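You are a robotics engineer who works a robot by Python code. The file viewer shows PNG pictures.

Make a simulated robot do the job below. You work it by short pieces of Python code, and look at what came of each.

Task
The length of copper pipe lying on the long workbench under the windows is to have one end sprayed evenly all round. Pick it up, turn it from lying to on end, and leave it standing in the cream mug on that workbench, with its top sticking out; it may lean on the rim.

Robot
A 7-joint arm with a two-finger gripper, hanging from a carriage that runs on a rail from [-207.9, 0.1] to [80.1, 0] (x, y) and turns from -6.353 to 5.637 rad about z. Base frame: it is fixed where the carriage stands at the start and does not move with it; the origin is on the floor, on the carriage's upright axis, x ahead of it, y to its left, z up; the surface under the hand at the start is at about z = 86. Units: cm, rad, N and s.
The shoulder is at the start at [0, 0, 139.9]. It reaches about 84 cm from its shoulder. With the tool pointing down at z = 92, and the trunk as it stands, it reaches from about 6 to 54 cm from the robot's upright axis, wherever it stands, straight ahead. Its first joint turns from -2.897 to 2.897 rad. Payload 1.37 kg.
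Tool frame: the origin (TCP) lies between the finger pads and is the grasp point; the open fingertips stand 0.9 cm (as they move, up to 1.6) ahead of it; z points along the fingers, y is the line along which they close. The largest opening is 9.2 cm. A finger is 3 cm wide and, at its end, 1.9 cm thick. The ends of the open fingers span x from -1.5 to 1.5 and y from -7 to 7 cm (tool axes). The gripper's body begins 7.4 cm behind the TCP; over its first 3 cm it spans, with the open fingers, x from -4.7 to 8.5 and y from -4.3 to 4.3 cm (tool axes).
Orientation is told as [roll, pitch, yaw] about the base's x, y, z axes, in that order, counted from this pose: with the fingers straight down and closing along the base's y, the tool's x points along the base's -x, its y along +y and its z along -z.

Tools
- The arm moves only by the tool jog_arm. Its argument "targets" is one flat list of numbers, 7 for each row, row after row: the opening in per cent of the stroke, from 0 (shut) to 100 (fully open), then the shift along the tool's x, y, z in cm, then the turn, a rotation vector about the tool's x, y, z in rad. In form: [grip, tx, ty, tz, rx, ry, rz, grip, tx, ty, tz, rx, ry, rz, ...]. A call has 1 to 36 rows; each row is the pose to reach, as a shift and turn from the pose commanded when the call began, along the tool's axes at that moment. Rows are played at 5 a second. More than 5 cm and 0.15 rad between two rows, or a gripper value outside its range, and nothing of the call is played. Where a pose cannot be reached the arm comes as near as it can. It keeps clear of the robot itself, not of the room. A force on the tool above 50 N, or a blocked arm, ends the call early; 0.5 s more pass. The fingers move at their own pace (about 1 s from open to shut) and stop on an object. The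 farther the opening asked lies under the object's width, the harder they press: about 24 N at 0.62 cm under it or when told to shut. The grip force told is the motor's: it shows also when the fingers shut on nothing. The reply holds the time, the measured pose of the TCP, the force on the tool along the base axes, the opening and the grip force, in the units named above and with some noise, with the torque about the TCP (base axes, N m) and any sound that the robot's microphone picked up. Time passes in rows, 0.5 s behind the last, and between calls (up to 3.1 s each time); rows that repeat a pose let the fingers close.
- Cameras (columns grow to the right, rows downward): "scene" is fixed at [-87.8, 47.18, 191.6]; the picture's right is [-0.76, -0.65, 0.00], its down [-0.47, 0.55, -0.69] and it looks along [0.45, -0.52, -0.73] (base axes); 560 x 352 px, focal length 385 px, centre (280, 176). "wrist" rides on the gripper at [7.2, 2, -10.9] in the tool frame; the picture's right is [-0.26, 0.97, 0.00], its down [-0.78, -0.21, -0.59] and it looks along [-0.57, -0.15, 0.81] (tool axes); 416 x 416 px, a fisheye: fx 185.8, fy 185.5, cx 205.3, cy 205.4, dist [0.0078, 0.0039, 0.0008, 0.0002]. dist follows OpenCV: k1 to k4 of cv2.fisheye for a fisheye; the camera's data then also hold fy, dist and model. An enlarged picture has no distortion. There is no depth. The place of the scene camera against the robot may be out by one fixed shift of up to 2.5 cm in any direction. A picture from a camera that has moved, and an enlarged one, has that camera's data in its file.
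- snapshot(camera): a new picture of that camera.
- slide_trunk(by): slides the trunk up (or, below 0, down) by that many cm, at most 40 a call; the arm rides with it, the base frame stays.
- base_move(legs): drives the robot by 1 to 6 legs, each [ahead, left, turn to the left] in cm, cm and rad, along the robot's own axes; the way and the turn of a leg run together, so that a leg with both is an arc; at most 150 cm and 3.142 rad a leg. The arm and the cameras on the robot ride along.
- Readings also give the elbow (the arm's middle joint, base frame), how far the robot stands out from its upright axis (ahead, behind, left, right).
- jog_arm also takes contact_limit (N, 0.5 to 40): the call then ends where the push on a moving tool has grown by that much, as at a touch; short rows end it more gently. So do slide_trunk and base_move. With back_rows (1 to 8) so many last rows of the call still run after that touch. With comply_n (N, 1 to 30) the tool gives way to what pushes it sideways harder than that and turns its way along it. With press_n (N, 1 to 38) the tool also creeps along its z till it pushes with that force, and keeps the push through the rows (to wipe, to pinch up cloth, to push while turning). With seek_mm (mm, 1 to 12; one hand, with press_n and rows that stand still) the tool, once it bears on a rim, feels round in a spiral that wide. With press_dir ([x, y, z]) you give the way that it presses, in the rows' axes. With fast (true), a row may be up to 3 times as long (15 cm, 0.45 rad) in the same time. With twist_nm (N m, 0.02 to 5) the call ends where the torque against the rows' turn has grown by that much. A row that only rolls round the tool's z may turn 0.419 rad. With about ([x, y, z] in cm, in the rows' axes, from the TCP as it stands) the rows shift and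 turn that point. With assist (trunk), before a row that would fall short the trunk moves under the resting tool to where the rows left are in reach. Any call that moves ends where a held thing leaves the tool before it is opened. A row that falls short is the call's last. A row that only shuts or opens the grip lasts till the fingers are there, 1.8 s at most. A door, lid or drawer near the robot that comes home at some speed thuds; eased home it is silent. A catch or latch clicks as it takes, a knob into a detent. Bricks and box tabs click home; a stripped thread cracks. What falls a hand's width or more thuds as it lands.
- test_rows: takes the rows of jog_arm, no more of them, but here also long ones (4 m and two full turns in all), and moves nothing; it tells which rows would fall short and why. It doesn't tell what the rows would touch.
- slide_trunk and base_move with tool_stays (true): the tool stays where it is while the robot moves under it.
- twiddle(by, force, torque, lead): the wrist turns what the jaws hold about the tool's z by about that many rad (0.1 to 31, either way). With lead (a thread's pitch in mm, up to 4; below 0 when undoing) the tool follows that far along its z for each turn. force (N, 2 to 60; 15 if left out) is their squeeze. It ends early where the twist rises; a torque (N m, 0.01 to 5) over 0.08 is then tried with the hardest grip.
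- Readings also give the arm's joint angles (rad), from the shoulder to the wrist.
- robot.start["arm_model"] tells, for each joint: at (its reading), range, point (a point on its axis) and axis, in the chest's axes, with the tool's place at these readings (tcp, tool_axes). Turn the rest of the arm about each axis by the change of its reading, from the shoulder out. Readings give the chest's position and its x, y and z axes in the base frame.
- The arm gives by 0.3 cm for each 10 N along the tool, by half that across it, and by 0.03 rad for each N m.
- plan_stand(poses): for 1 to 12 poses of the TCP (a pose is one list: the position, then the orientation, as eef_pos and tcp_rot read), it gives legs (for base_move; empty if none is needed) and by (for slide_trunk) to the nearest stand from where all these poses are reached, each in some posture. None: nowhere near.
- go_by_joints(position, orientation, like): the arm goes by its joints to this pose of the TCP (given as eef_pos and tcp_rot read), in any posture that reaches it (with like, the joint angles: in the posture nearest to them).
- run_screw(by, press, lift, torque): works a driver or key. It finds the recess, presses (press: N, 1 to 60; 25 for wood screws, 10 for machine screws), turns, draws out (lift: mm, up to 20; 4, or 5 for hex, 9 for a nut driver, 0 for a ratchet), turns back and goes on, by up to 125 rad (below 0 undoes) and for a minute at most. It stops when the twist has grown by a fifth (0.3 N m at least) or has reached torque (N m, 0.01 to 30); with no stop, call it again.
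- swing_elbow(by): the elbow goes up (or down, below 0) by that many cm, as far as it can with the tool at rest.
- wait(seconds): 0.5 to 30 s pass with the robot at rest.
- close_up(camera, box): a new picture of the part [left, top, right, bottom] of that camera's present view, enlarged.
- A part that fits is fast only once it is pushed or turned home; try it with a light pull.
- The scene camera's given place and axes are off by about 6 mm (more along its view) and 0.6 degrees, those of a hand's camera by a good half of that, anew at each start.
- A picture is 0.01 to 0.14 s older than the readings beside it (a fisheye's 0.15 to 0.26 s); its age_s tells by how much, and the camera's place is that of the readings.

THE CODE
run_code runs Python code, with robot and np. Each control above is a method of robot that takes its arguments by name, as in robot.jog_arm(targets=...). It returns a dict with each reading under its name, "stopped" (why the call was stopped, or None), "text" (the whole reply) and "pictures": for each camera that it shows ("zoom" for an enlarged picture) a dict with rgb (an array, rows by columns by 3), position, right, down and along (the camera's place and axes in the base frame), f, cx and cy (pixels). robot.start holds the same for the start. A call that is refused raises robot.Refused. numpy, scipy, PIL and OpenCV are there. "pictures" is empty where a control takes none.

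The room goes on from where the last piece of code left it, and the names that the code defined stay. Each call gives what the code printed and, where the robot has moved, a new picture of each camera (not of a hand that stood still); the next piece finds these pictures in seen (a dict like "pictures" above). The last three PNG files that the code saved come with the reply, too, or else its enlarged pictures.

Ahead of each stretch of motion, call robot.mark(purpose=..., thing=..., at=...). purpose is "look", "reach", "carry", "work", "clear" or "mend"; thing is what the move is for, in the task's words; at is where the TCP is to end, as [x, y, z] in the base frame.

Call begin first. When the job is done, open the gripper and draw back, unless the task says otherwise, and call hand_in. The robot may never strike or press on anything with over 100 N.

Request:
begin()

```text
The code runs in /workdir/runs/start0.
time_s: 0.0
eef_pos: [-33.46, -20.73, 99.97]
tcp_rot: [0.0, 0.0, 0.001]
ft_force: [-0.6, 0.4, 0.5]
moment: [0.01, -0.03, -0.02]
width: 9.18
finger_force: 0.0
joint angles: [2.431, -0.035, 0.618, 1.421, 0.0, -2.004, -2.431]
elbow: [-8.05, -7.3, 113.47]
trunk travel left (down, up): [-59.8, 6.2]
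robot x, y, heading: [0.01, 0.19, -0.0]
stands out: [27.8, 43.3, 9.4, 30.5]
chest position: [-0.01, 0.04, 139.94]
chest axes: [[1.0, 0.0, 0.0], [0.0, 1.0, 0.0], [0.0, 0.0, 1.0]]
at 0 s; pictures: scene, wrist
```

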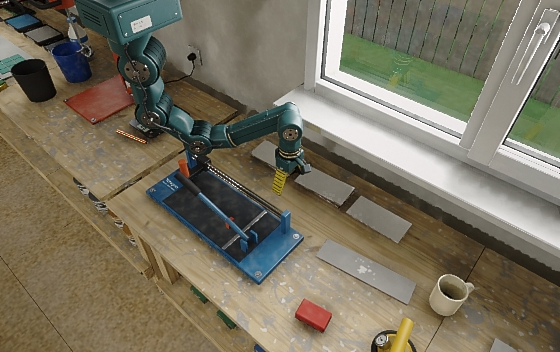

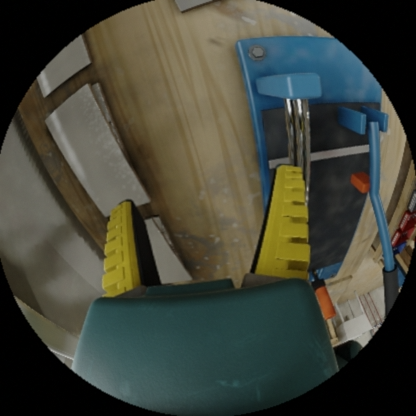

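```python
print(robot.start.keys())
print(robot.start['arm_model'])
for k,v in robot.start['pictures'].items():
    print(k,{a:b for a,b in v.items() if a!='rgb'})
from PIL import Image
def save(p,name,s=1):
    im=Image.fromarray(np.asarray(p['rgb']).astype(np.uint8))
    if s!=1: im=im.resize((int(im.width*s),int(im.height*s)),Image.LANCZOS)
    im.save(name)
z1=robot.close_up(camera='scene',box=[90,100,190,163])
z2=robot.close_up(camera='scene',box=[400,260,500,323])
print(z1['text']);print(z1['pictures'].keys())
save(z1['pictures']['zoom'],'z1.png');save(z2['pictures']['zoom'],'z2.png');save(robot.start['pictures']['scene'],'s.png',2.5)
for z in (z1,z2): print({a:(b if a!='rgb' else b.shape) for a,b in z['pictures']['zoom'].items()})
```

```text
dict_keys(['stopped', 'text', 'time_s', 'eef_pos', 'tcp_rot', 'ft_force', 'moment', 'width', 'finger_force', 'joint angles', 'elbow', 'trunk travel left (down, up)', 'robot x, y, heading', 'stands out', 'chest position', 'chest axes', 'pictures', 'arm_model'])
{'at': [2.43089, -0.03438, 0.61715, 1.42087, 0.0, -2.00329, -2.43107], 'range': [[-2.86234, 2.86234], [-1.15192, 2.16421], [-0.45379, 1.65806], [0.03491, 2.56563], [-2.86234, 2.86234], [-2.00713, 2.00713], [-3.00197, 3.00197]], 'point': [[0.0, 0.0, 9.83], [0.0, 0.0, 0.0], [0.41, 0.35, -15.58], [-8.31, -7.15, -26.66], [-15.84, -13.63, -25.94], [-33.41, -20.78, -17.63], [-33.41, -20.78, -24.63]], 'axis': [[0.0, 0.0, -1.0], [-0.6523, 0.758, 0.0], [-0.6523, 0.758, 0.0], [-0.6523, 0.758, 0.0], [-0.6881, -0.5922, 0.4193], [-0.6523, 0.758, 0.0001], [-0.0001, 0.0, -1.0]], 'slides': [False, False, False, False, False, False, False], 'tcp': [-33.41, -20.78, -39.93], 'tool_axes': [[-1.0, 0.0, 0.0001], [0.0, 1.0, 0.0], [-0.0001, 0.0, -1.0]]}
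scene {'position': array([-87.8 ,  47.18, 191.6 ]), 'right': array([-0.7586, -0.6515,  0.    ]), 'down': array([-0.4728,  0.5505, -0.688 ]), 'along': array([ 0.4483, -0.5219, -0.7257]), 'f': 384.7, 'cx': 280.0, 'cy': 176.0, 'age_s': 0.014}
wrist {'position': array([-40.59, -18.89, 110.86]), 'right': array([ 0.2626,  0.9649, -0.0015]), 'down': array([ 0.78  , -0.2114,  0.5891]), 'along': array([ 0.5681, -0.1558, -0.8081]), 'f': 185.8, 'cx': 205.3, 'cy': 205.4, 'fy': 185.5, 'dist': array([0.0078, 0.0039, 0.0008, 0.0002]), 'model': 'fisheye', 'age_s': 0.239}
5.59 times; it has an f, cx and cy of its own
dict_keys(['zoom'])
{'position': array([-87.8 ,  47.18, 191.6 ]), 'right': array([-0.7586, -0.6515,  0.    ]), 'down': array([-0.4728,  0.5505, -0.688 ]), 'along': array([ 0.4483, -0.5219, -0.7257]), 'f': 2149.3, 'cx': 1062.2, 'cy': 424.6, 'age_s': 0.014, 'rgb': (352, 560, 3)}
{'position': array([-87.8 ,  47.18, 191.6 ]), 'right': array([-0.7586, -0.6515,  0.    ]), 'down': array([-0.4728,  0.5505, -0.688 ]), 'along': array([ 0.4483, -0.5219, -0.7257]), 'f': 2149.3, 'cx': -669.8, 'cy': -469.3, 'age_s': 0.014, 'rgb': (352, 560, 3)}
at 0 s; pictures: z1.png, z2.png, s.png
```

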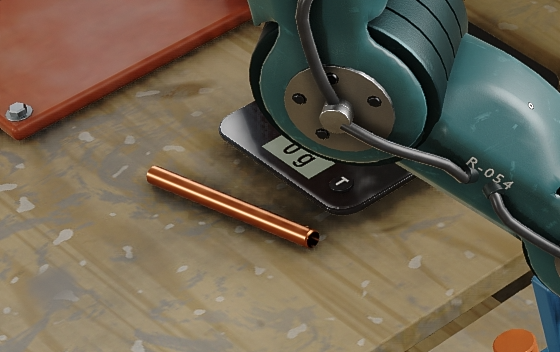

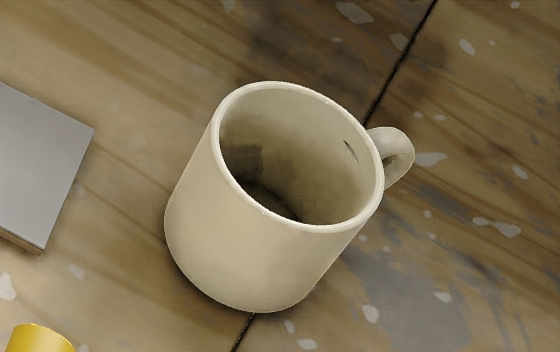

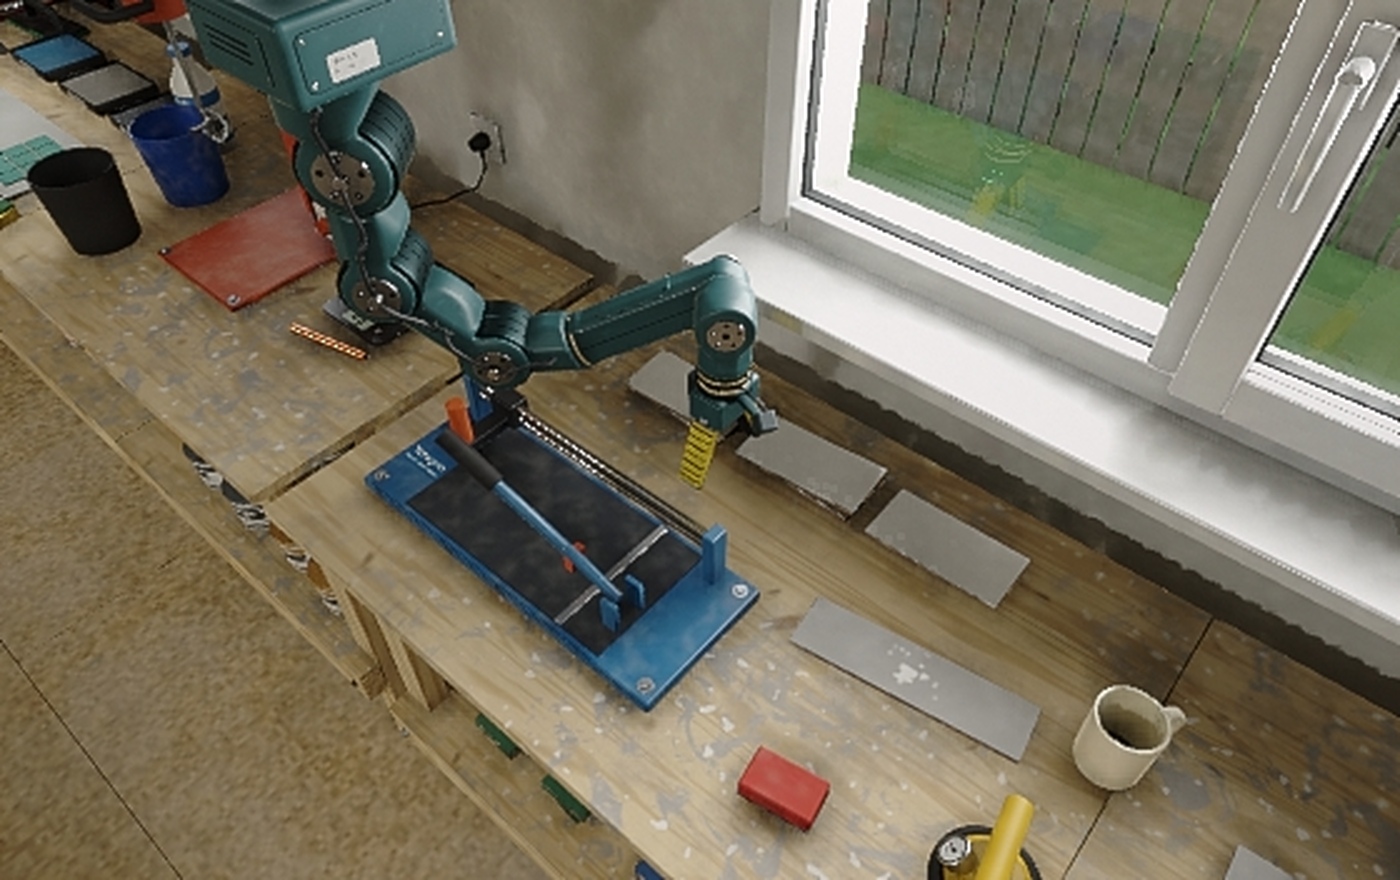

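```python
import cv2
from scipy.spatial.transform import Rotation as Rot
from scipy.optimize import least_squares
def ray(p,u,v):
    if p.get('model')=='fisheye':
        K=np.array([[p['f'],0,p['cx']],[0,p['fy'],p['cy']],[0,0,1.]])
        a,b=cv2.fisheye.undistortPoints(np.array([[[u,v]]],float),K,np.array(p['dist'],float)).ravel()
    else:
        a=(u-p['cx'])/p['f'];b=(v-p['cy'])/p['f']
    d=p['right']*a+p['down']*b+p['along']
    return np.array(p['position'],float),d/np.linalg.norm(d)
def onz(p,u,v,z):
    o,d=ray(p,u,v);return o+d*(z-o[2])/d[2]
def proj(p,X):
    X=np.atleast_2d(X)-p['position']
    c=np.stack([X@p['right'],X@p['down'],X@p['along']],1)
    if p.get('model')=='fisheye':
        r=np.hypot(c[:,0],c[:,1]);th=np.arctan2(r,c[:,2]);k=p['dist']
        td=th*(1+k[0]*th**2+k[1]*th**4+k[2]*th**6+k[3]*th**8)
        return np.stack([p['cx']+p['f']*td*c[:,0]/r,p['cy']+p['fy']*td*c[:,1]/r],1)
    return np.stack([p['cx']+p['f']*c[:,0]/c[:,2],p['cy']+p['f']*c[:,1]/c[:,2]],1)
np.set_printoptions(precision=3,suppress=True)
P1=z1['pictures']['zoom'];P2=z2['pictures']['zoom'];S0=robot.start['pictures']['scene'];W0=robot.start['pictures']['wrist']
for z in (84,86.8,90):
    a=onz(P1,152,174,z);b=onz(P1,313,238,z);print(z,a,b,np.linalg.norm(a-b), 20/2149*np.linalg.norm((a+b)/2-P1['position']))
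for z in (94,95,96,97):
    pts=[onz(P2,u,v,z) for u,v in [(211,130),(230,93),(272,81),(330,98),(372,140),(384,185),(365,220),(325,232),(270,218),(225,175)]]
    pts=np.array(pts)
    r=least_squares(lambda c:np.hypot(pts[:,0]-c[0],pts[:,1]-c[1])-c[2],[*pts.mean(0)[:2],4]);print(z,r.x,np.abs(r.fun).max())
pts=np.array([onz(P2,u,v,86.3) for u,v in [(164,225),(174,260),(205,294),(250,312),(285,309),(305,295)]])
r=least_squares(lambda c:np.hypot(pts[:,0]-c[0],pts[:,1]-c[1])-c[2],[*pts.mean(0)[:2],4]);print(r.x,r.fun)
for n,(u,v) in dict(cutA=(367,485),cutB=(648,712),cutC=(760,600),red=(785,800),tile=(1020,760),tile2=(790,640),wall1=(1215,620),wall2=(600,278),edge=(270,505),edge2=(660,875),edge3=(250,497),edge4=(0,265),yellow=(985,870),redpl=(232,310),redpl2=(160,255),post=(713,585),scale=(372,345),bucket=(100,245)).items():
    print(n,onz(S0,u/2.5,v/2.5,86))
z3=robot.close_up(camera='scene',box=[340,214,560,352]);save(z3['pictures']['zoom'],'z3.png',2)
z4=robot.close_up(camera='scene',box=[40,60,260,198]);save(z4['pictures']['zoom'],'z4.png',2)
save(W0,'w.png',2.5)
```

```text
84 [49.672 -4.527 84.   ] [33.988 -8.173 84.   ] 16.10300959500943 1.6451243277162861
86.8 [46.095 -3.181 86.8  ] [30.818 -6.732 86.8  ] 15.68397217060397 1.6023144009727397
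90 [42.007 -1.644 90.   ] [27.196 -5.086 90.   ] 15.205072256997774 1.5533887704086866
94 [-90.98  -21.921   4.029] 0.039372209390285295
95 [-90.947 -21.213   3.988] 0.03896880556746707
96 [-90.914 -20.505   3.946] 0.03856540174955825
97 [-90.882 -19.797   3.905] 0.03816199796051656
[-91.01  -20.799   3.757] [-0.005  0.005  0.008 -0.015  0.005  0.002]
cutA [ 8.179  9.481 86.   ]
cutB [-46.996   9.2    86.   ]
cutC [-47.288 -12.015  86.   ]
red [-65.86    7.075  86.   ]
tile [-83.532 -14.27   86.   ]
tile2 [-53.889  -9.753  86.   ]
wall1 [-93.535 -47.701  86.   ]
wall2 [ 17.281 -47.523  86.   ]
edge [15.519 20.731 86.   ]
edge2 [-60.709  22.146  86.   ]
edge3 [19.005 21.769 86.   ]
edge4 [103.256  21.175  86.   ]
yellow [-86.562  -0.733  86.   ]
redpl [59.3    0.567 86.   ]
redpl2 [83.974  0.553 86.   ]
post [-41.105  -9.821  86.   ]
scale [33.209 -9.668 86.   ]
bucket [95.481  6.275 86.   ]
at 0 s; pictures: z3.png, z4.png, w.png
```

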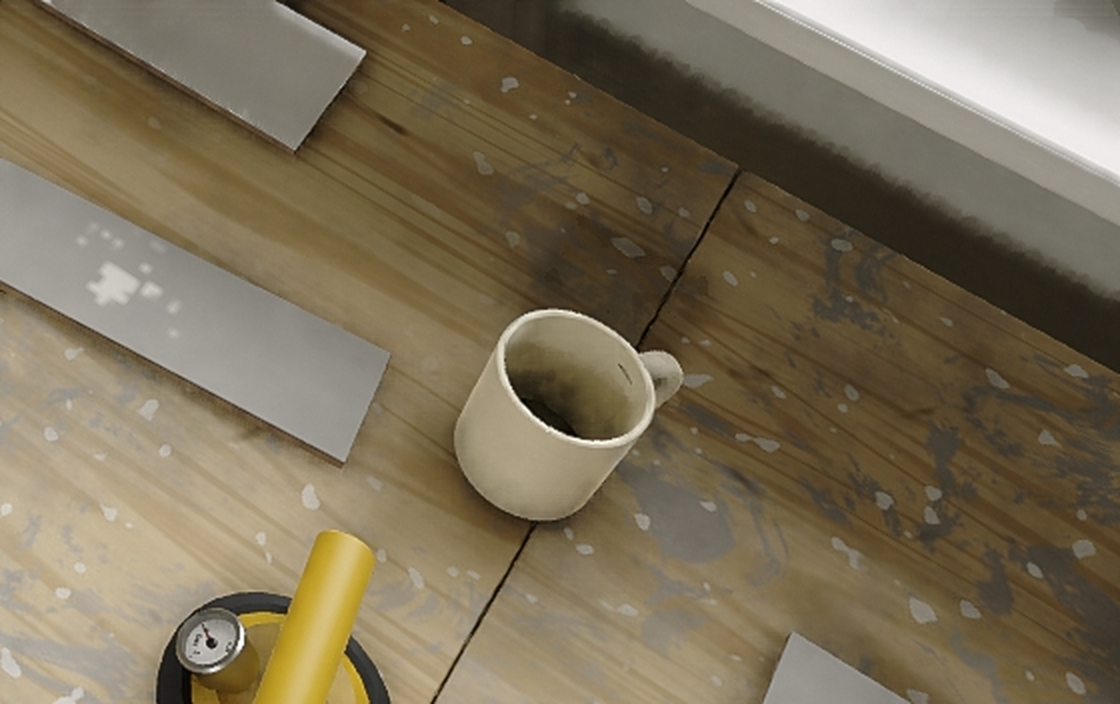

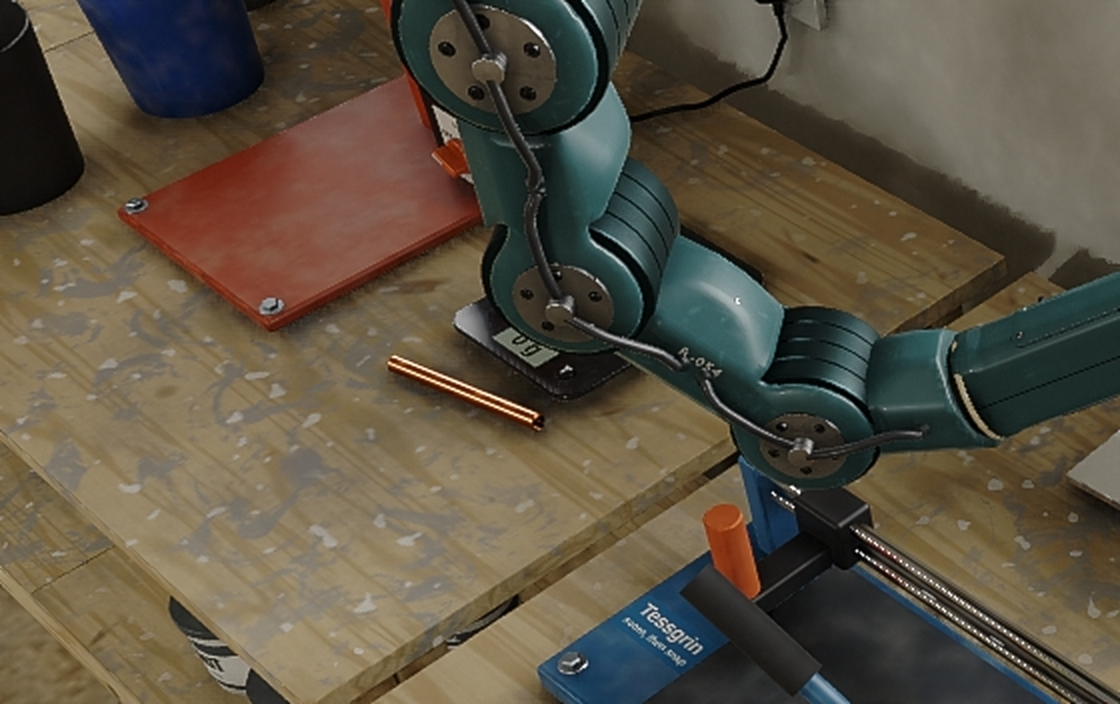

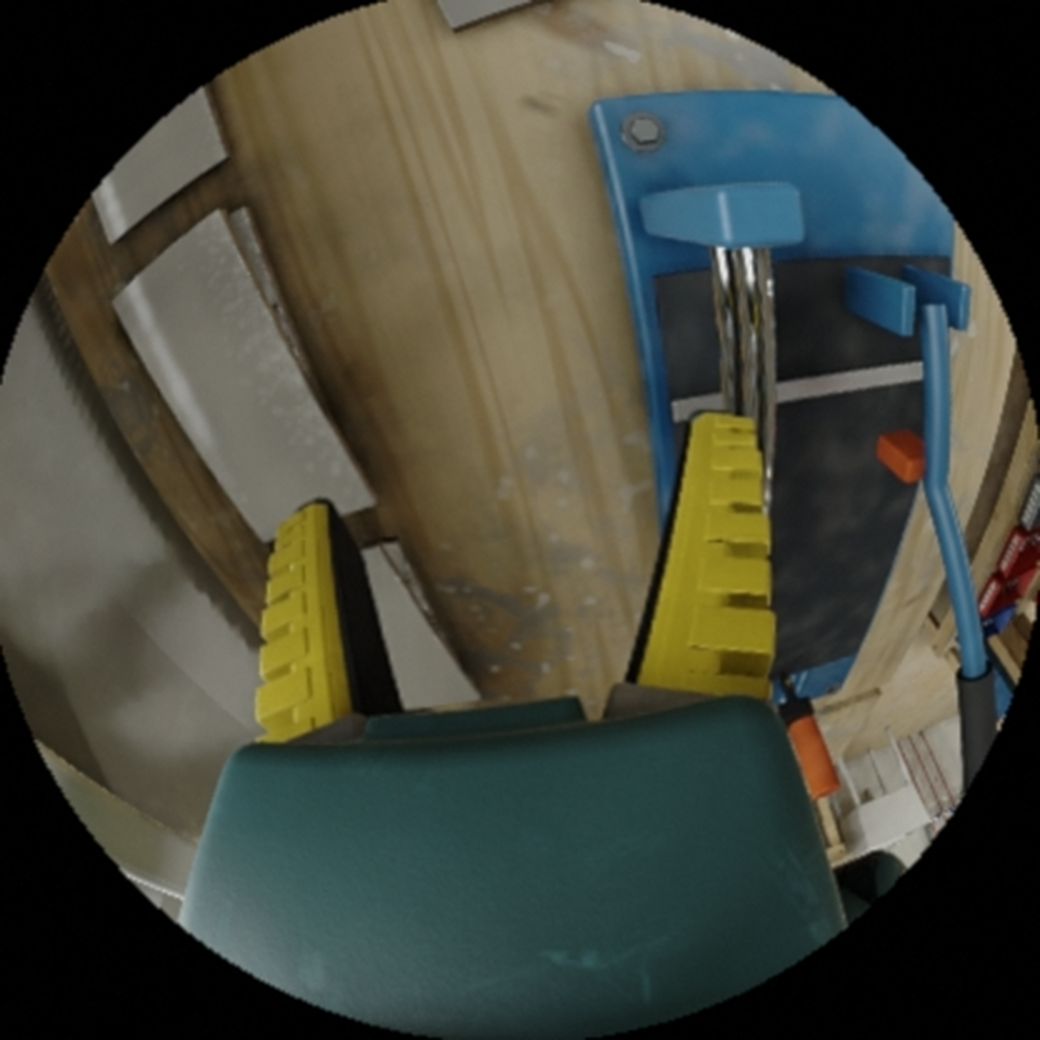

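```python
def tri(*rs):
    A=np.zeros((3,3));b=np.zeros(3)
    for o,d in rs:
        M=np.eye(3)-np.outer(d,d);A+=M;b+=M@o
    X=np.linalg.solve(A,b)
    return X,[round(float(np.linalg.norm(np.cross(X-o,d))),2) for o,d in rs]
for n,s,w in [('bolt',(740,591),(645,130)),('posttop',(714,532),(762,213)),('corner',(760,594),(597,102)),('grip',(497,483),(975,678)),('orange',(455,403),(825,792)),('tilec',(1020,760),None),('tile2',(790,640),(452,28)),('t3',(886,470),(115,302))]:
    if w: print(n,tri(ray(S0,s[0]/2.5,s[1]/2.5),ray(W0,w[0]/2.5,w[1]/2.5)))
z5=robot.close_up(camera='scene',box=[140,140,320,290]);save(z5['pictures']['zoom'],'z5.png',2.5)
z6=robot.close_up(camera='scene',box=[60,0,220,110]);save(z6['pictures']['zoom'],'z6.png',2.5)
z7=robot.close_up(camera='scene',box=[240,140,340,203]);save(z7['pictures']['zoom'],'z7.png',2)
P7=z7['pictures']['zoom']
t=np.array(robot.start['eef_pos'])
print(proj(P7,[t+[sx*1.5,sy,-0.9] for sx in(-1,1) for sy in (-7,-4.6,4.6,7)])*2)
print(proj(S0,[[71,-25,86],[71,-25,110],[71,-25,130],[71,-10,110],[71,-10,130],[71,0,110],[71,0,130]])*2.5)
```

```text
bolt (array([-44.187, -11.363,  85.888]), [0.21, 0.21])
posttop (array([-39.866, -10.849,  95.545]), [0.35, 0.35])
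corner (array([-46.194, -13.189,  85.038]), [0.18, 0.18])
grip (array([-16.685,   3.535, 101.871]), [1.29, 1.29])
orange (array([ -1.223,  -2.782, 101.196]), [1.23, 1.23])
tile2 (array([-52.972, -16.541,  78.65 ]), [3.04, 3.04])
t3 (array([-46.666, -43.506,  85.575]), [0.93, 0.93])
[[736.668 317.505]
 [687.243 360.815]
 [488.523 534.953]
 [434.124 582.623]
 [659.193 271.928]
 [609.533 314.351]
 [409.968 484.837]
 [355.365 531.484]]
[[319.227 221.394]
 [279.77  104.259]
 [240.053 -13.65 ]
 [200.591 137.416]
 [150.854  16.475]
 [143.362 161.38 ]
 [ 85.867  38.423]]
at 0 s; pictures: z5.png, z6.png, z7.png
```

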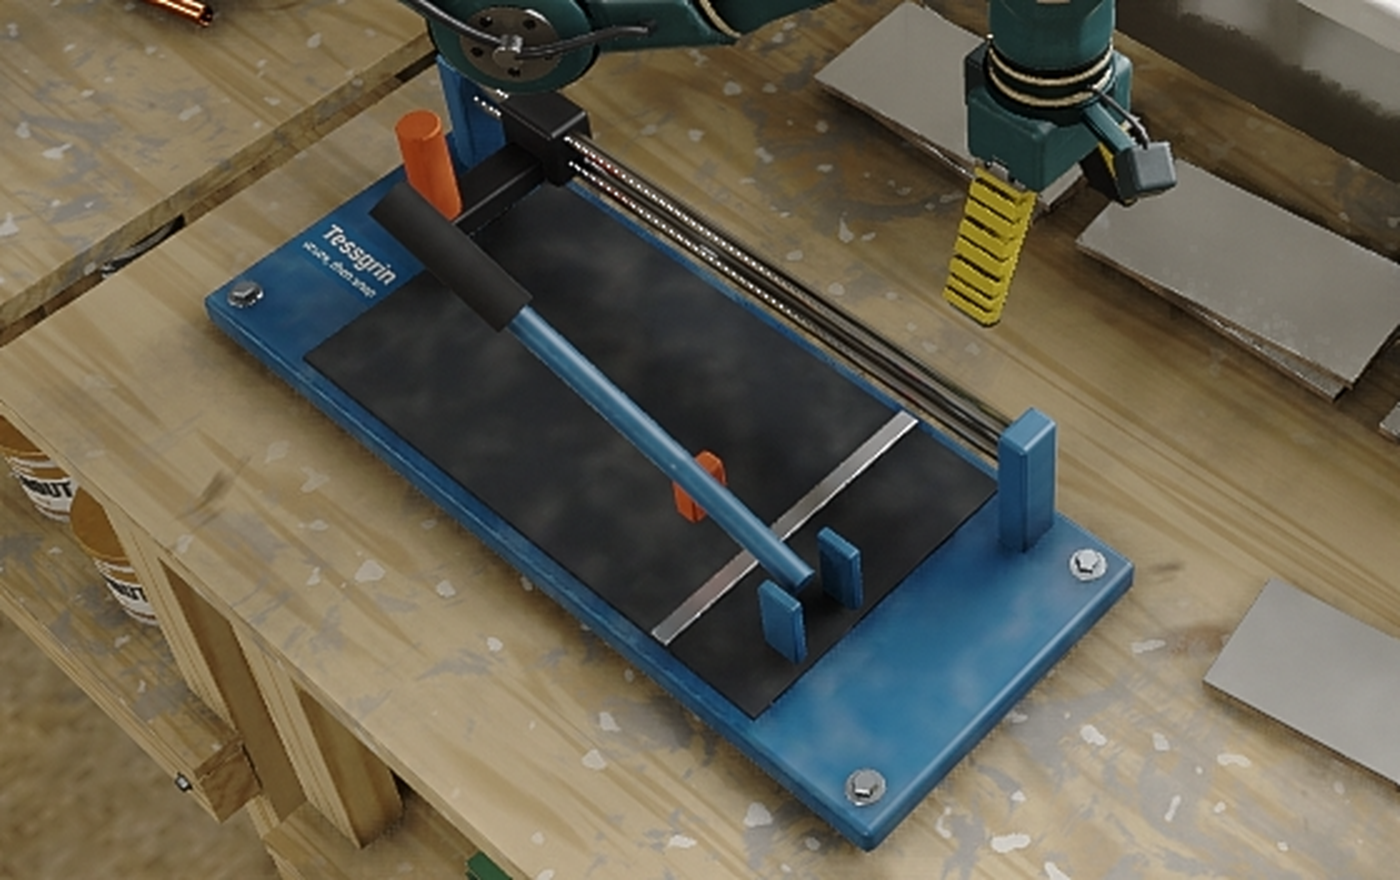

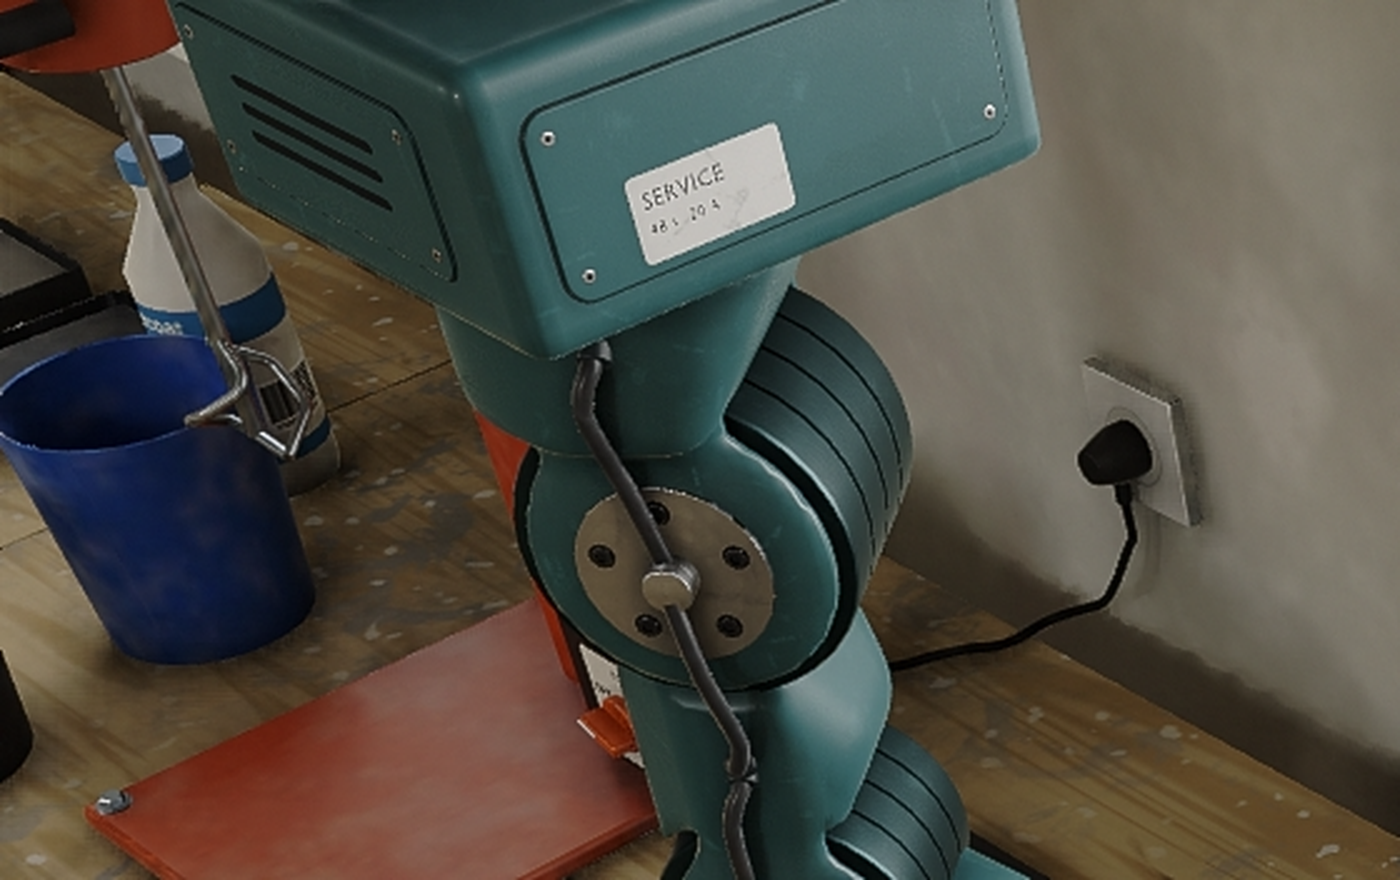

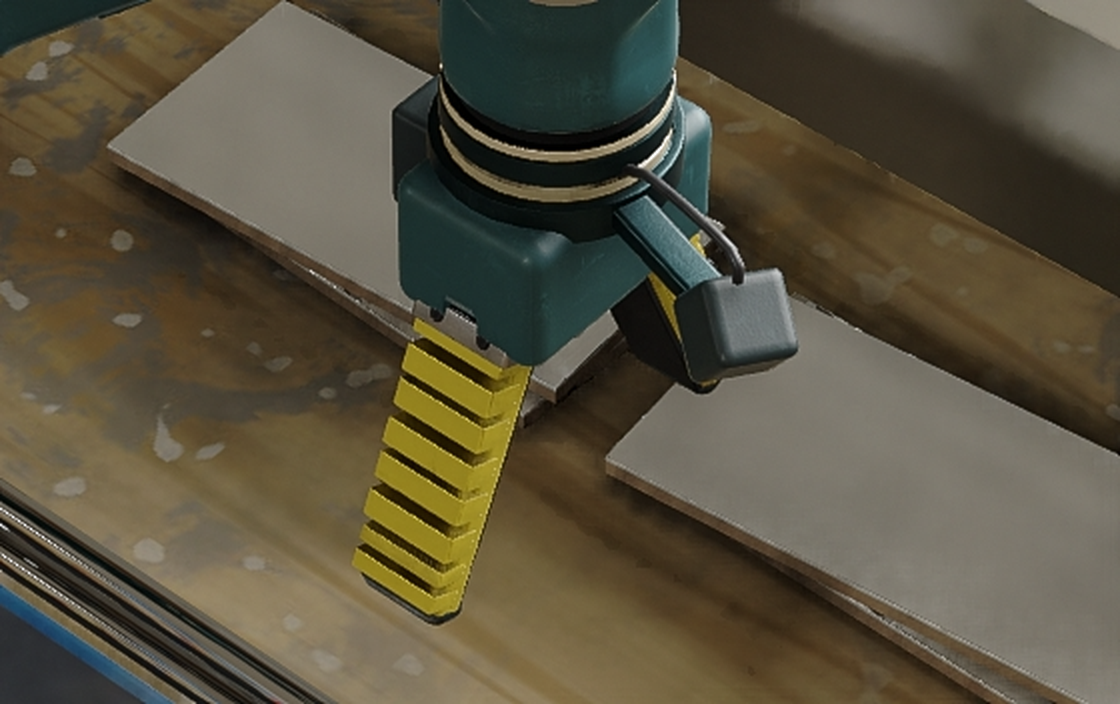

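```python
P6=z6['pictures']['zoom'];P5=z5['pictures']['zoom']
def onax(p,u,v,ax,val):
    o,d=ray(p,u,v);return o+d*(val-o[ax])/d[ax]
for n,(u,v) in dict(sh=(112,70),wh=(260,440),whl=(188,420),whr=(310,430),headr=(178,30),handle=(0,35)).items(): print(n,onax(P6,u/2.5,v/2.5,0,71.6))
for z in (146,150):
  for n,(u,v) in dict(a=(240,192),b=(550,358),c=(1040,150)).items(): print('box',n,onz(P6,u/2.5,v/2.5,z))
print('lever',[onax(P5,392/2.5,196/2.5,1,y) for y in (0,2,4)], onz(P5,815/2.5,625/2.5,88))
AM=robot.start['arm_model']
q0=np.array(AM['at']);PT=np.array(AM['point']);AX=np.array(AM['axis']);AX/=np.linalg.norm(AX,axis=1)[:,None];RG=np.array(AM['range'])
def fk(q):
    R=np.eye(3);t=np.zeros(3);pts=[]
    for i in range(7):
        pts.append(R@PT[i]+t)
        Ri=Rot.from_rotvec(AX[i]*(q[i]-q0[i])).as_matrix()
        t=t+R@(PT[i]-Ri@PT[i]);R=R@Ri
    return R@np.array(AM['tcp'])+t,R@np.array(AM['tool_axes']).T,np.array(pts)
RD=np.diag([-1.,1,-1])
def R_of(rpy): return Rot.from_euler('xyz',rpy).as_matrix()@RD
def rpy_of(R): return Rot.from_matrix(R@RD).as_euler('xyz')
def ik(p,R,chest,qs):
    def f(q):
        a,b,_=fk(q);return np.r_[a+chest-p,30*Rot.from_matrix(b@R.T).as_rotvec(),0.05*(q-qs)]
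    r=least_squares(f,np.clip(qs,RG[:,0]+1e-3,RG[:,1]-1e-3),bounds=(RG[:,0],RG[:,1]))
    return r.x,np.linalg.norm(r.fun[:6]),fk(r.x)[2]+chest
Rg=R_of([0,-np.radians(12),0.228]);print(Rg)
for cx in (38,44):
  q=q0
  for z in (98,88):
    q,e,pts=ik(np.array([33,-6.2,z]),Rg,np.array([cx,0,139.9]),q);print(cx,z,q,round(e,2),pts[2],pts[3],pts[5])
def rows_from(p0,R0,poses):
    out=[]
    for g,p,R in poses: out+= [float(g),*(R0.T@(np.array(p)-p0)),*Rot.from_matrix(R0.T@R).as_rotvec()]
    return [float(x) for x in out]
p0=np.array(robot.start['eef_pos']);R0=R_of(robot.start['tcp_rot'])
for cx in (38,44):
    print(robot.test_rows(targets=rows_from(p0,R0,[(50,[31-cx,-6.7,98],Rg),(50,[33-cx,-6.2,87.7],Rg)]))['text'])
```

```text
sh [ 71.6   -12.088 128.34 ]
wh [ 71.6   -12.063 108.893]
whl [ 71.6    -8.977 111.322]
whr [ 71.6   -14.753 108.34 ]
headr [ 71.6   -15.814 129.077]
handle [ 71.6    -7.813 131.349]
box a [ 15.143   6.495 146.   ]
box b [ -2.104   6.233 146.   ]
box c [ -2.252 -12.511 146.   ]
box a [  6.113  10.064 150.   ]
box b [ -9.621   9.825 150.   ]
box c [ -9.756  -7.275 150.   ]
lever [array([-0.206,  0.   , 94.967]), array([-3.919,  2.   , 99.063]), array([ -7.633,   4.   , 103.16 ])] [-36.533   2.24   88.   ]
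[[-0.953 -0.226  0.203]
 [-0.221  0.974  0.047]
 [-0.208  0.    -0.978]]
38 98 [ 1.971 -1.047  0.476  2.391  0.181 -1.938 -2.144] 0.0 [ 43.261  12.434 132.107] [ 45.393  17.483 117.106] [ 28.481  -7.249 119.812]
38 88 [ 1.97  -0.935  0.333  2.122  0.17  -1.643 -2.196] 0.0 [ 42.875  11.561 130.648] [ 45.178  17.033 115.822] [ 28.481  -7.249 109.812]
44 98 [ 2.347 -1.064  0.871  2.027  0.124 -2.007 -2.533] 0.0 [ 53.552   9.728 132.34 ] [ 53.242   9.415 116.376] [ 28.481  -7.248 119.812]
44 88 [ 2.346 -0.946  0.705  1.784  0.113 -1.719 -2.568] 0.0 [ 52.857   9.027 130.784] [ 53.074   9.253 114.817] [ 28.481  -7.248 109.812]
every row is in reach
every row is in reach
at 0 s; pictures: scene, wrist
```

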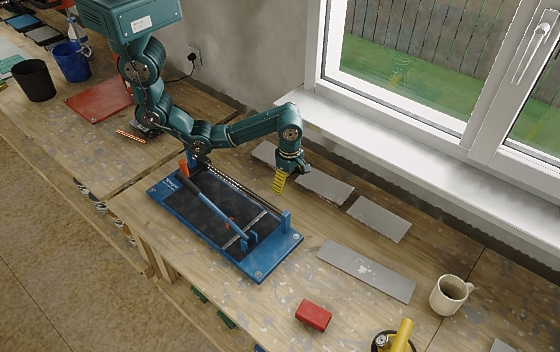

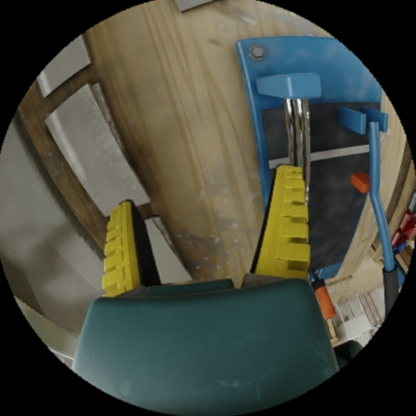

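```python
robot.mark(purpose='reach',thing='copper pipe',at=[11.5,-20.7,100])
r=robot.base_move(legs=[[45,0,0]])
print(r['text'])
```

```text
time_s: 2.8
eef_pos: [10.96, -20.95, 100.1]
tcp_rot: [-0.002, -0.001, 0.004]
ft_force: [-0.5, -0.5, -0.5]
moment: [-0.01, 0.01, -0.01]
width: 9.18
finger_force: 0.1
joint angles: [2.431, -0.035, 0.618, 1.421, 0.0, -2.004, -2.431]
elbow: [36.07, -7.15, 113.4]
trunk travel left (down, up): [-59.8, 6.2]
robot x, y, heading: [44.21, 0.22, 0.006]
stands out: [27.8, 43.3, 9.4, 30.5]
chest position: [44.2, -0.1, 139.97]
chest axes: [[1.0, 0.005, 0.0], [-0.005, 1.0, 0.0], [0.0, 0.0, 1.0]]
at 3 s; pictures: scene, wrist
```

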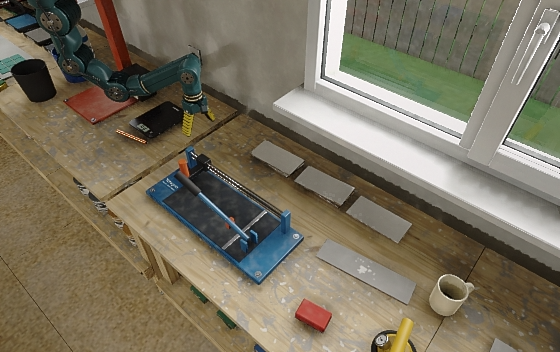

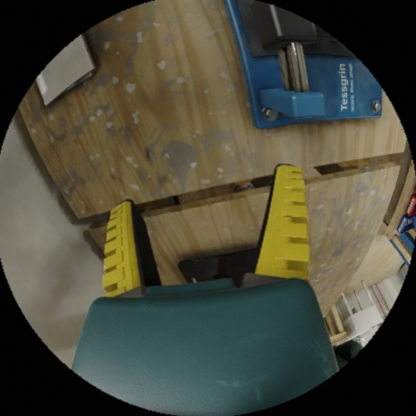

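```python
S1=seen['scene'];W1=seen['wrist'];r1=r
z8=robot.close_up(camera='scene',box=[110,92,220,161]);P8=z8['pictures']['zoom'];save(P8,'z8.png',2.5)
z9=robot.close_up(camera='wrist',box=[160,60,400,300]);P9=z9['pictures']['zoom'];save(P9,'z9.png',2.5)
save(W1,'w.png',2.5)
t=np.array(r['eef_pos'])
print(proj(P8,[t+[sx*1.5,sy,-0.9] for sx in(-1,1) for sy in (-7,-4.6,4.6,7)])*2.5, proj(P8,W1['position'])*2.5,proj(P7,W0['position'])*2)
```

```text
[[1352.439  293.379]
 [1294.09   330.359]
 [1060.999  478.086]
 [ 997.611  518.26 ]
 [1285.968  254.361]
 [1227.587  290.684]
 [ 994.456  435.729]
 [ 931.081  475.159]] [[1201.546  189.118]] [[720.292 283.924]]
at 3 s; pictures: z8.png, z9.png, w.png
```

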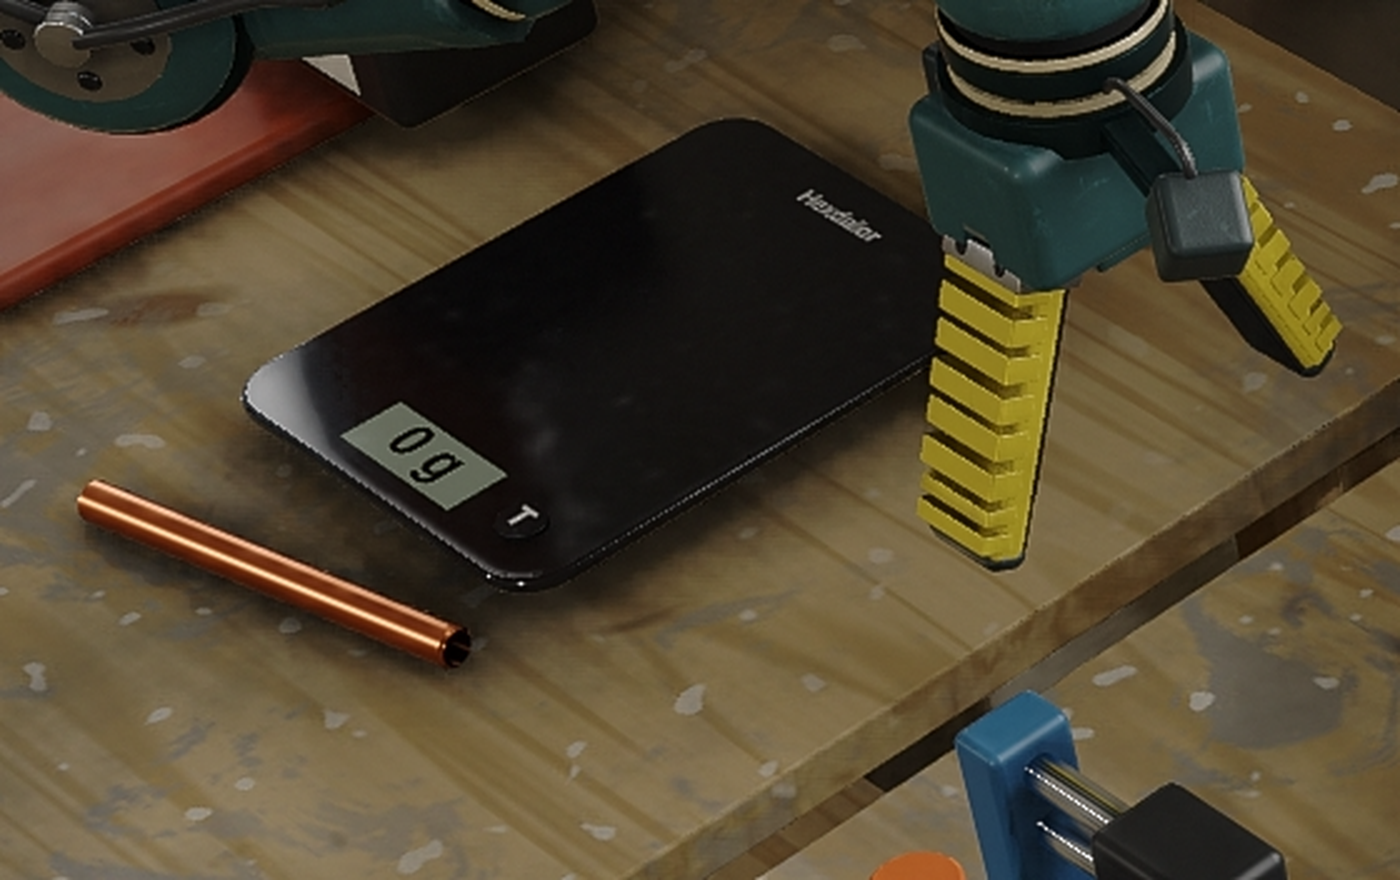

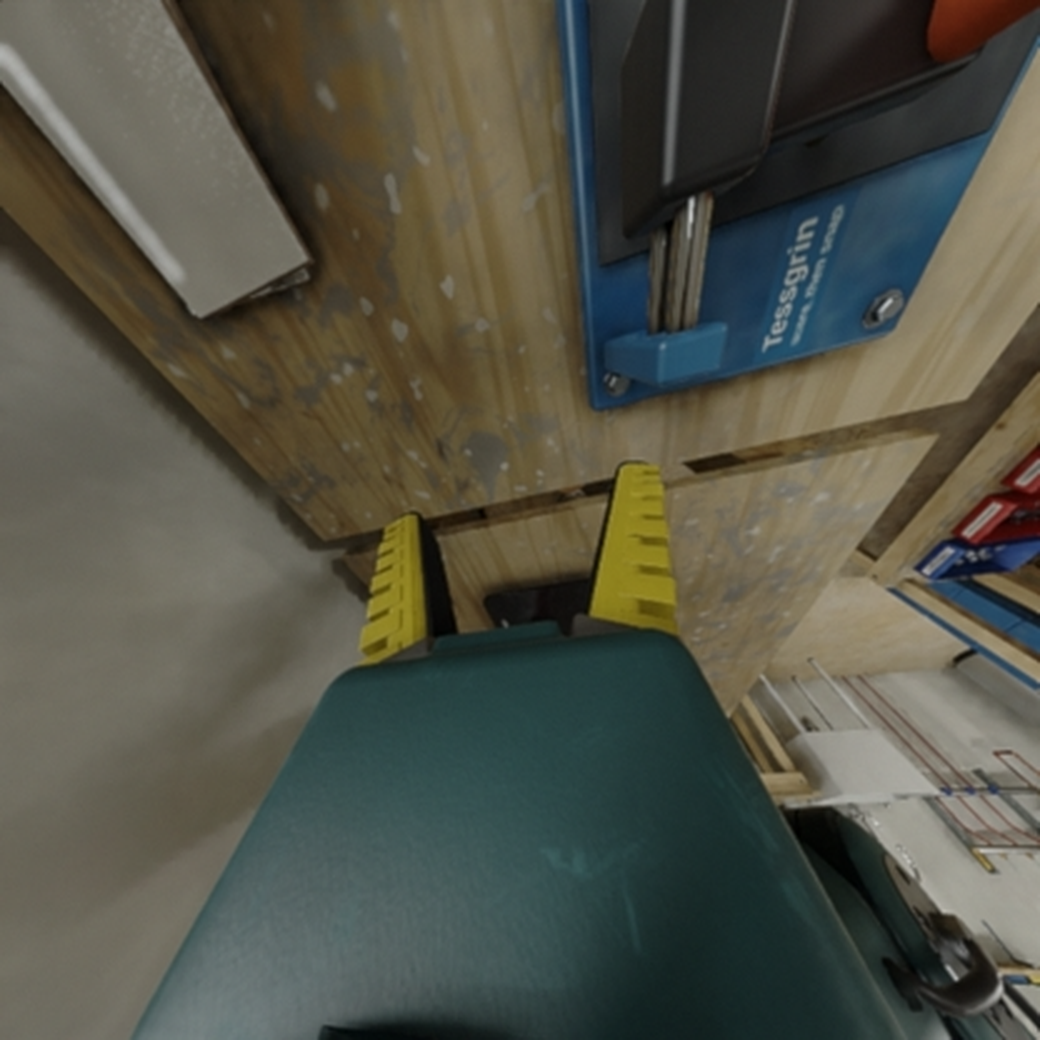

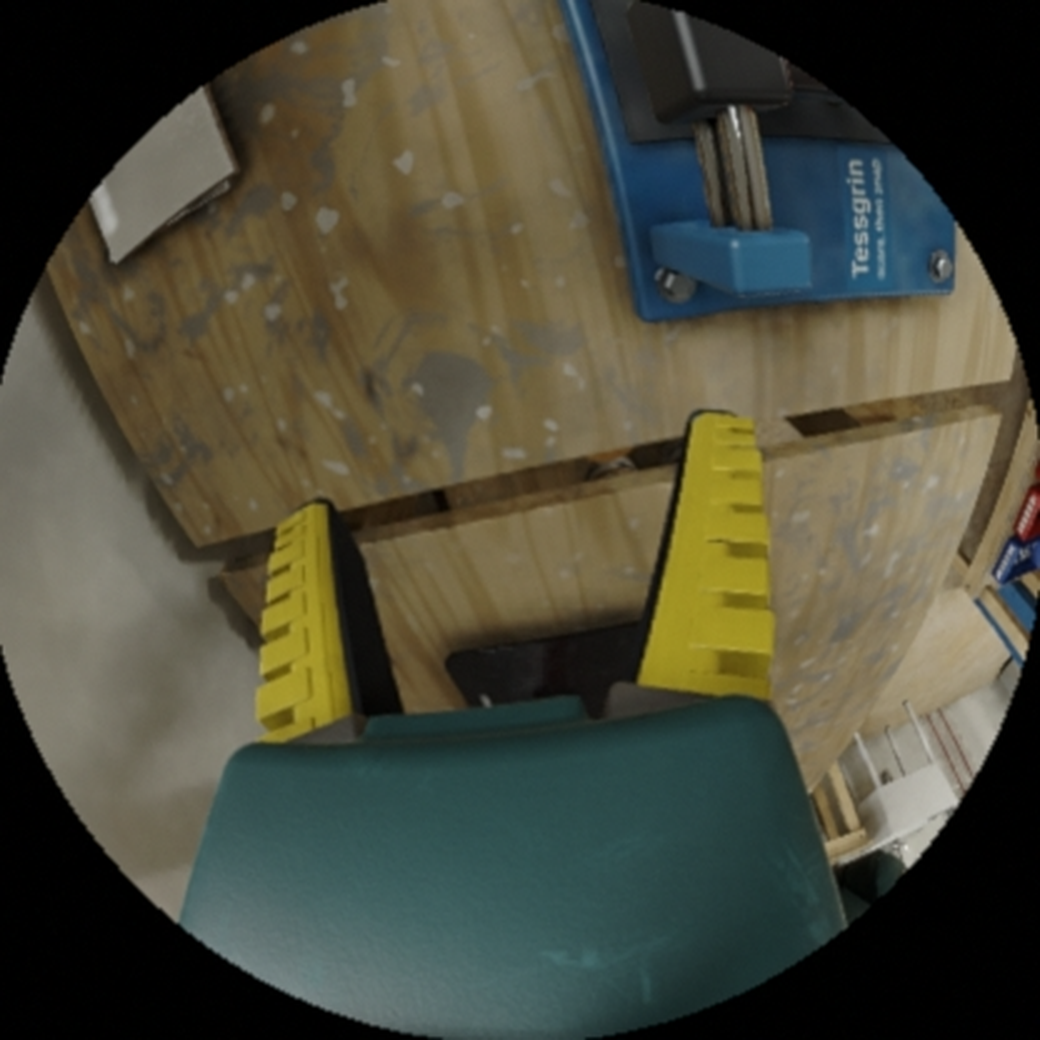

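```python
za=robot.close_up(camera='scene',box=[175,105,285,174]);Pa=za['pictures']['zoom'];save(Pa,'za.png',2.5)
zb=robot.close_up(camera='scene',box=[90,150,200,219]);Pb=zb['pictures']['zoom'];save(Pb,'zb.png',2.5)
for z in (85,86.8):
  a=onz(P8,88/2.5,499/2.5,z);b=onz(P8,457/2.5,647/2.5,z);d=(a-b)/np.linalg.norm(a-b);n=np.array([-d[1],d[0],0]);print(a,b)
  for dz in (0.3,1.2):
    print(dz,[( round((X-b)@d,1),round((X-b)@n,1)) for X in [onz(P8,u/2.5,v/2.5,z+dz) for u,v in [(255,410),(488,570),(520,578),(560,566),(930,352)]]])
```

```text
[48.462 -3.999 85.   ] [32.774 -7.595 85.   ]
0.3 [(np.float64(14.1), np.float64(-6.0)), (np.float64(1.4), np.float64(-3.2)), (np.float64(0.2), np.float64(-3.4)), (np.float64(-0.6), np.float64(-4.5)), (np.float64(-4.4), np.float64(-19.3))]
1.2 [(np.float64(13.1), np.float64(-5.3)), (np.float64(0.5), np.float64(-2.5)), (np.float64(-0.7), np.float64(-2.7)), (np.float64(-1.5), np.float64(-3.8)), (np.float64(-5.3), np.float64(-18.5))]
[46.161 -3.135 86.8  ] [30.738 -6.67  86.8  ]
0.3 [(np.float64(13.9), np.float64(-5.9)), (np.float64(1.4), np.float64(-3.2)), (np.float64(0.2), np.float64(-3.3)), (np.float64(-0.6), np.float64(-4.4)), (np.float64(-4.3), np.float64(-19.0))]
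1.2 [(np.float64(12.9), np.float64(-5.1)), (np.float64(0.5), np.float64(-2.4)), (np.float64(-0.7), np.float64(-2.6)), (np.float64(-1.5), np.float64(-3.7)), (np.float64(-5.2), np.float64(-18.1))]
at 3 s; pictures: za.png, zb.png
```

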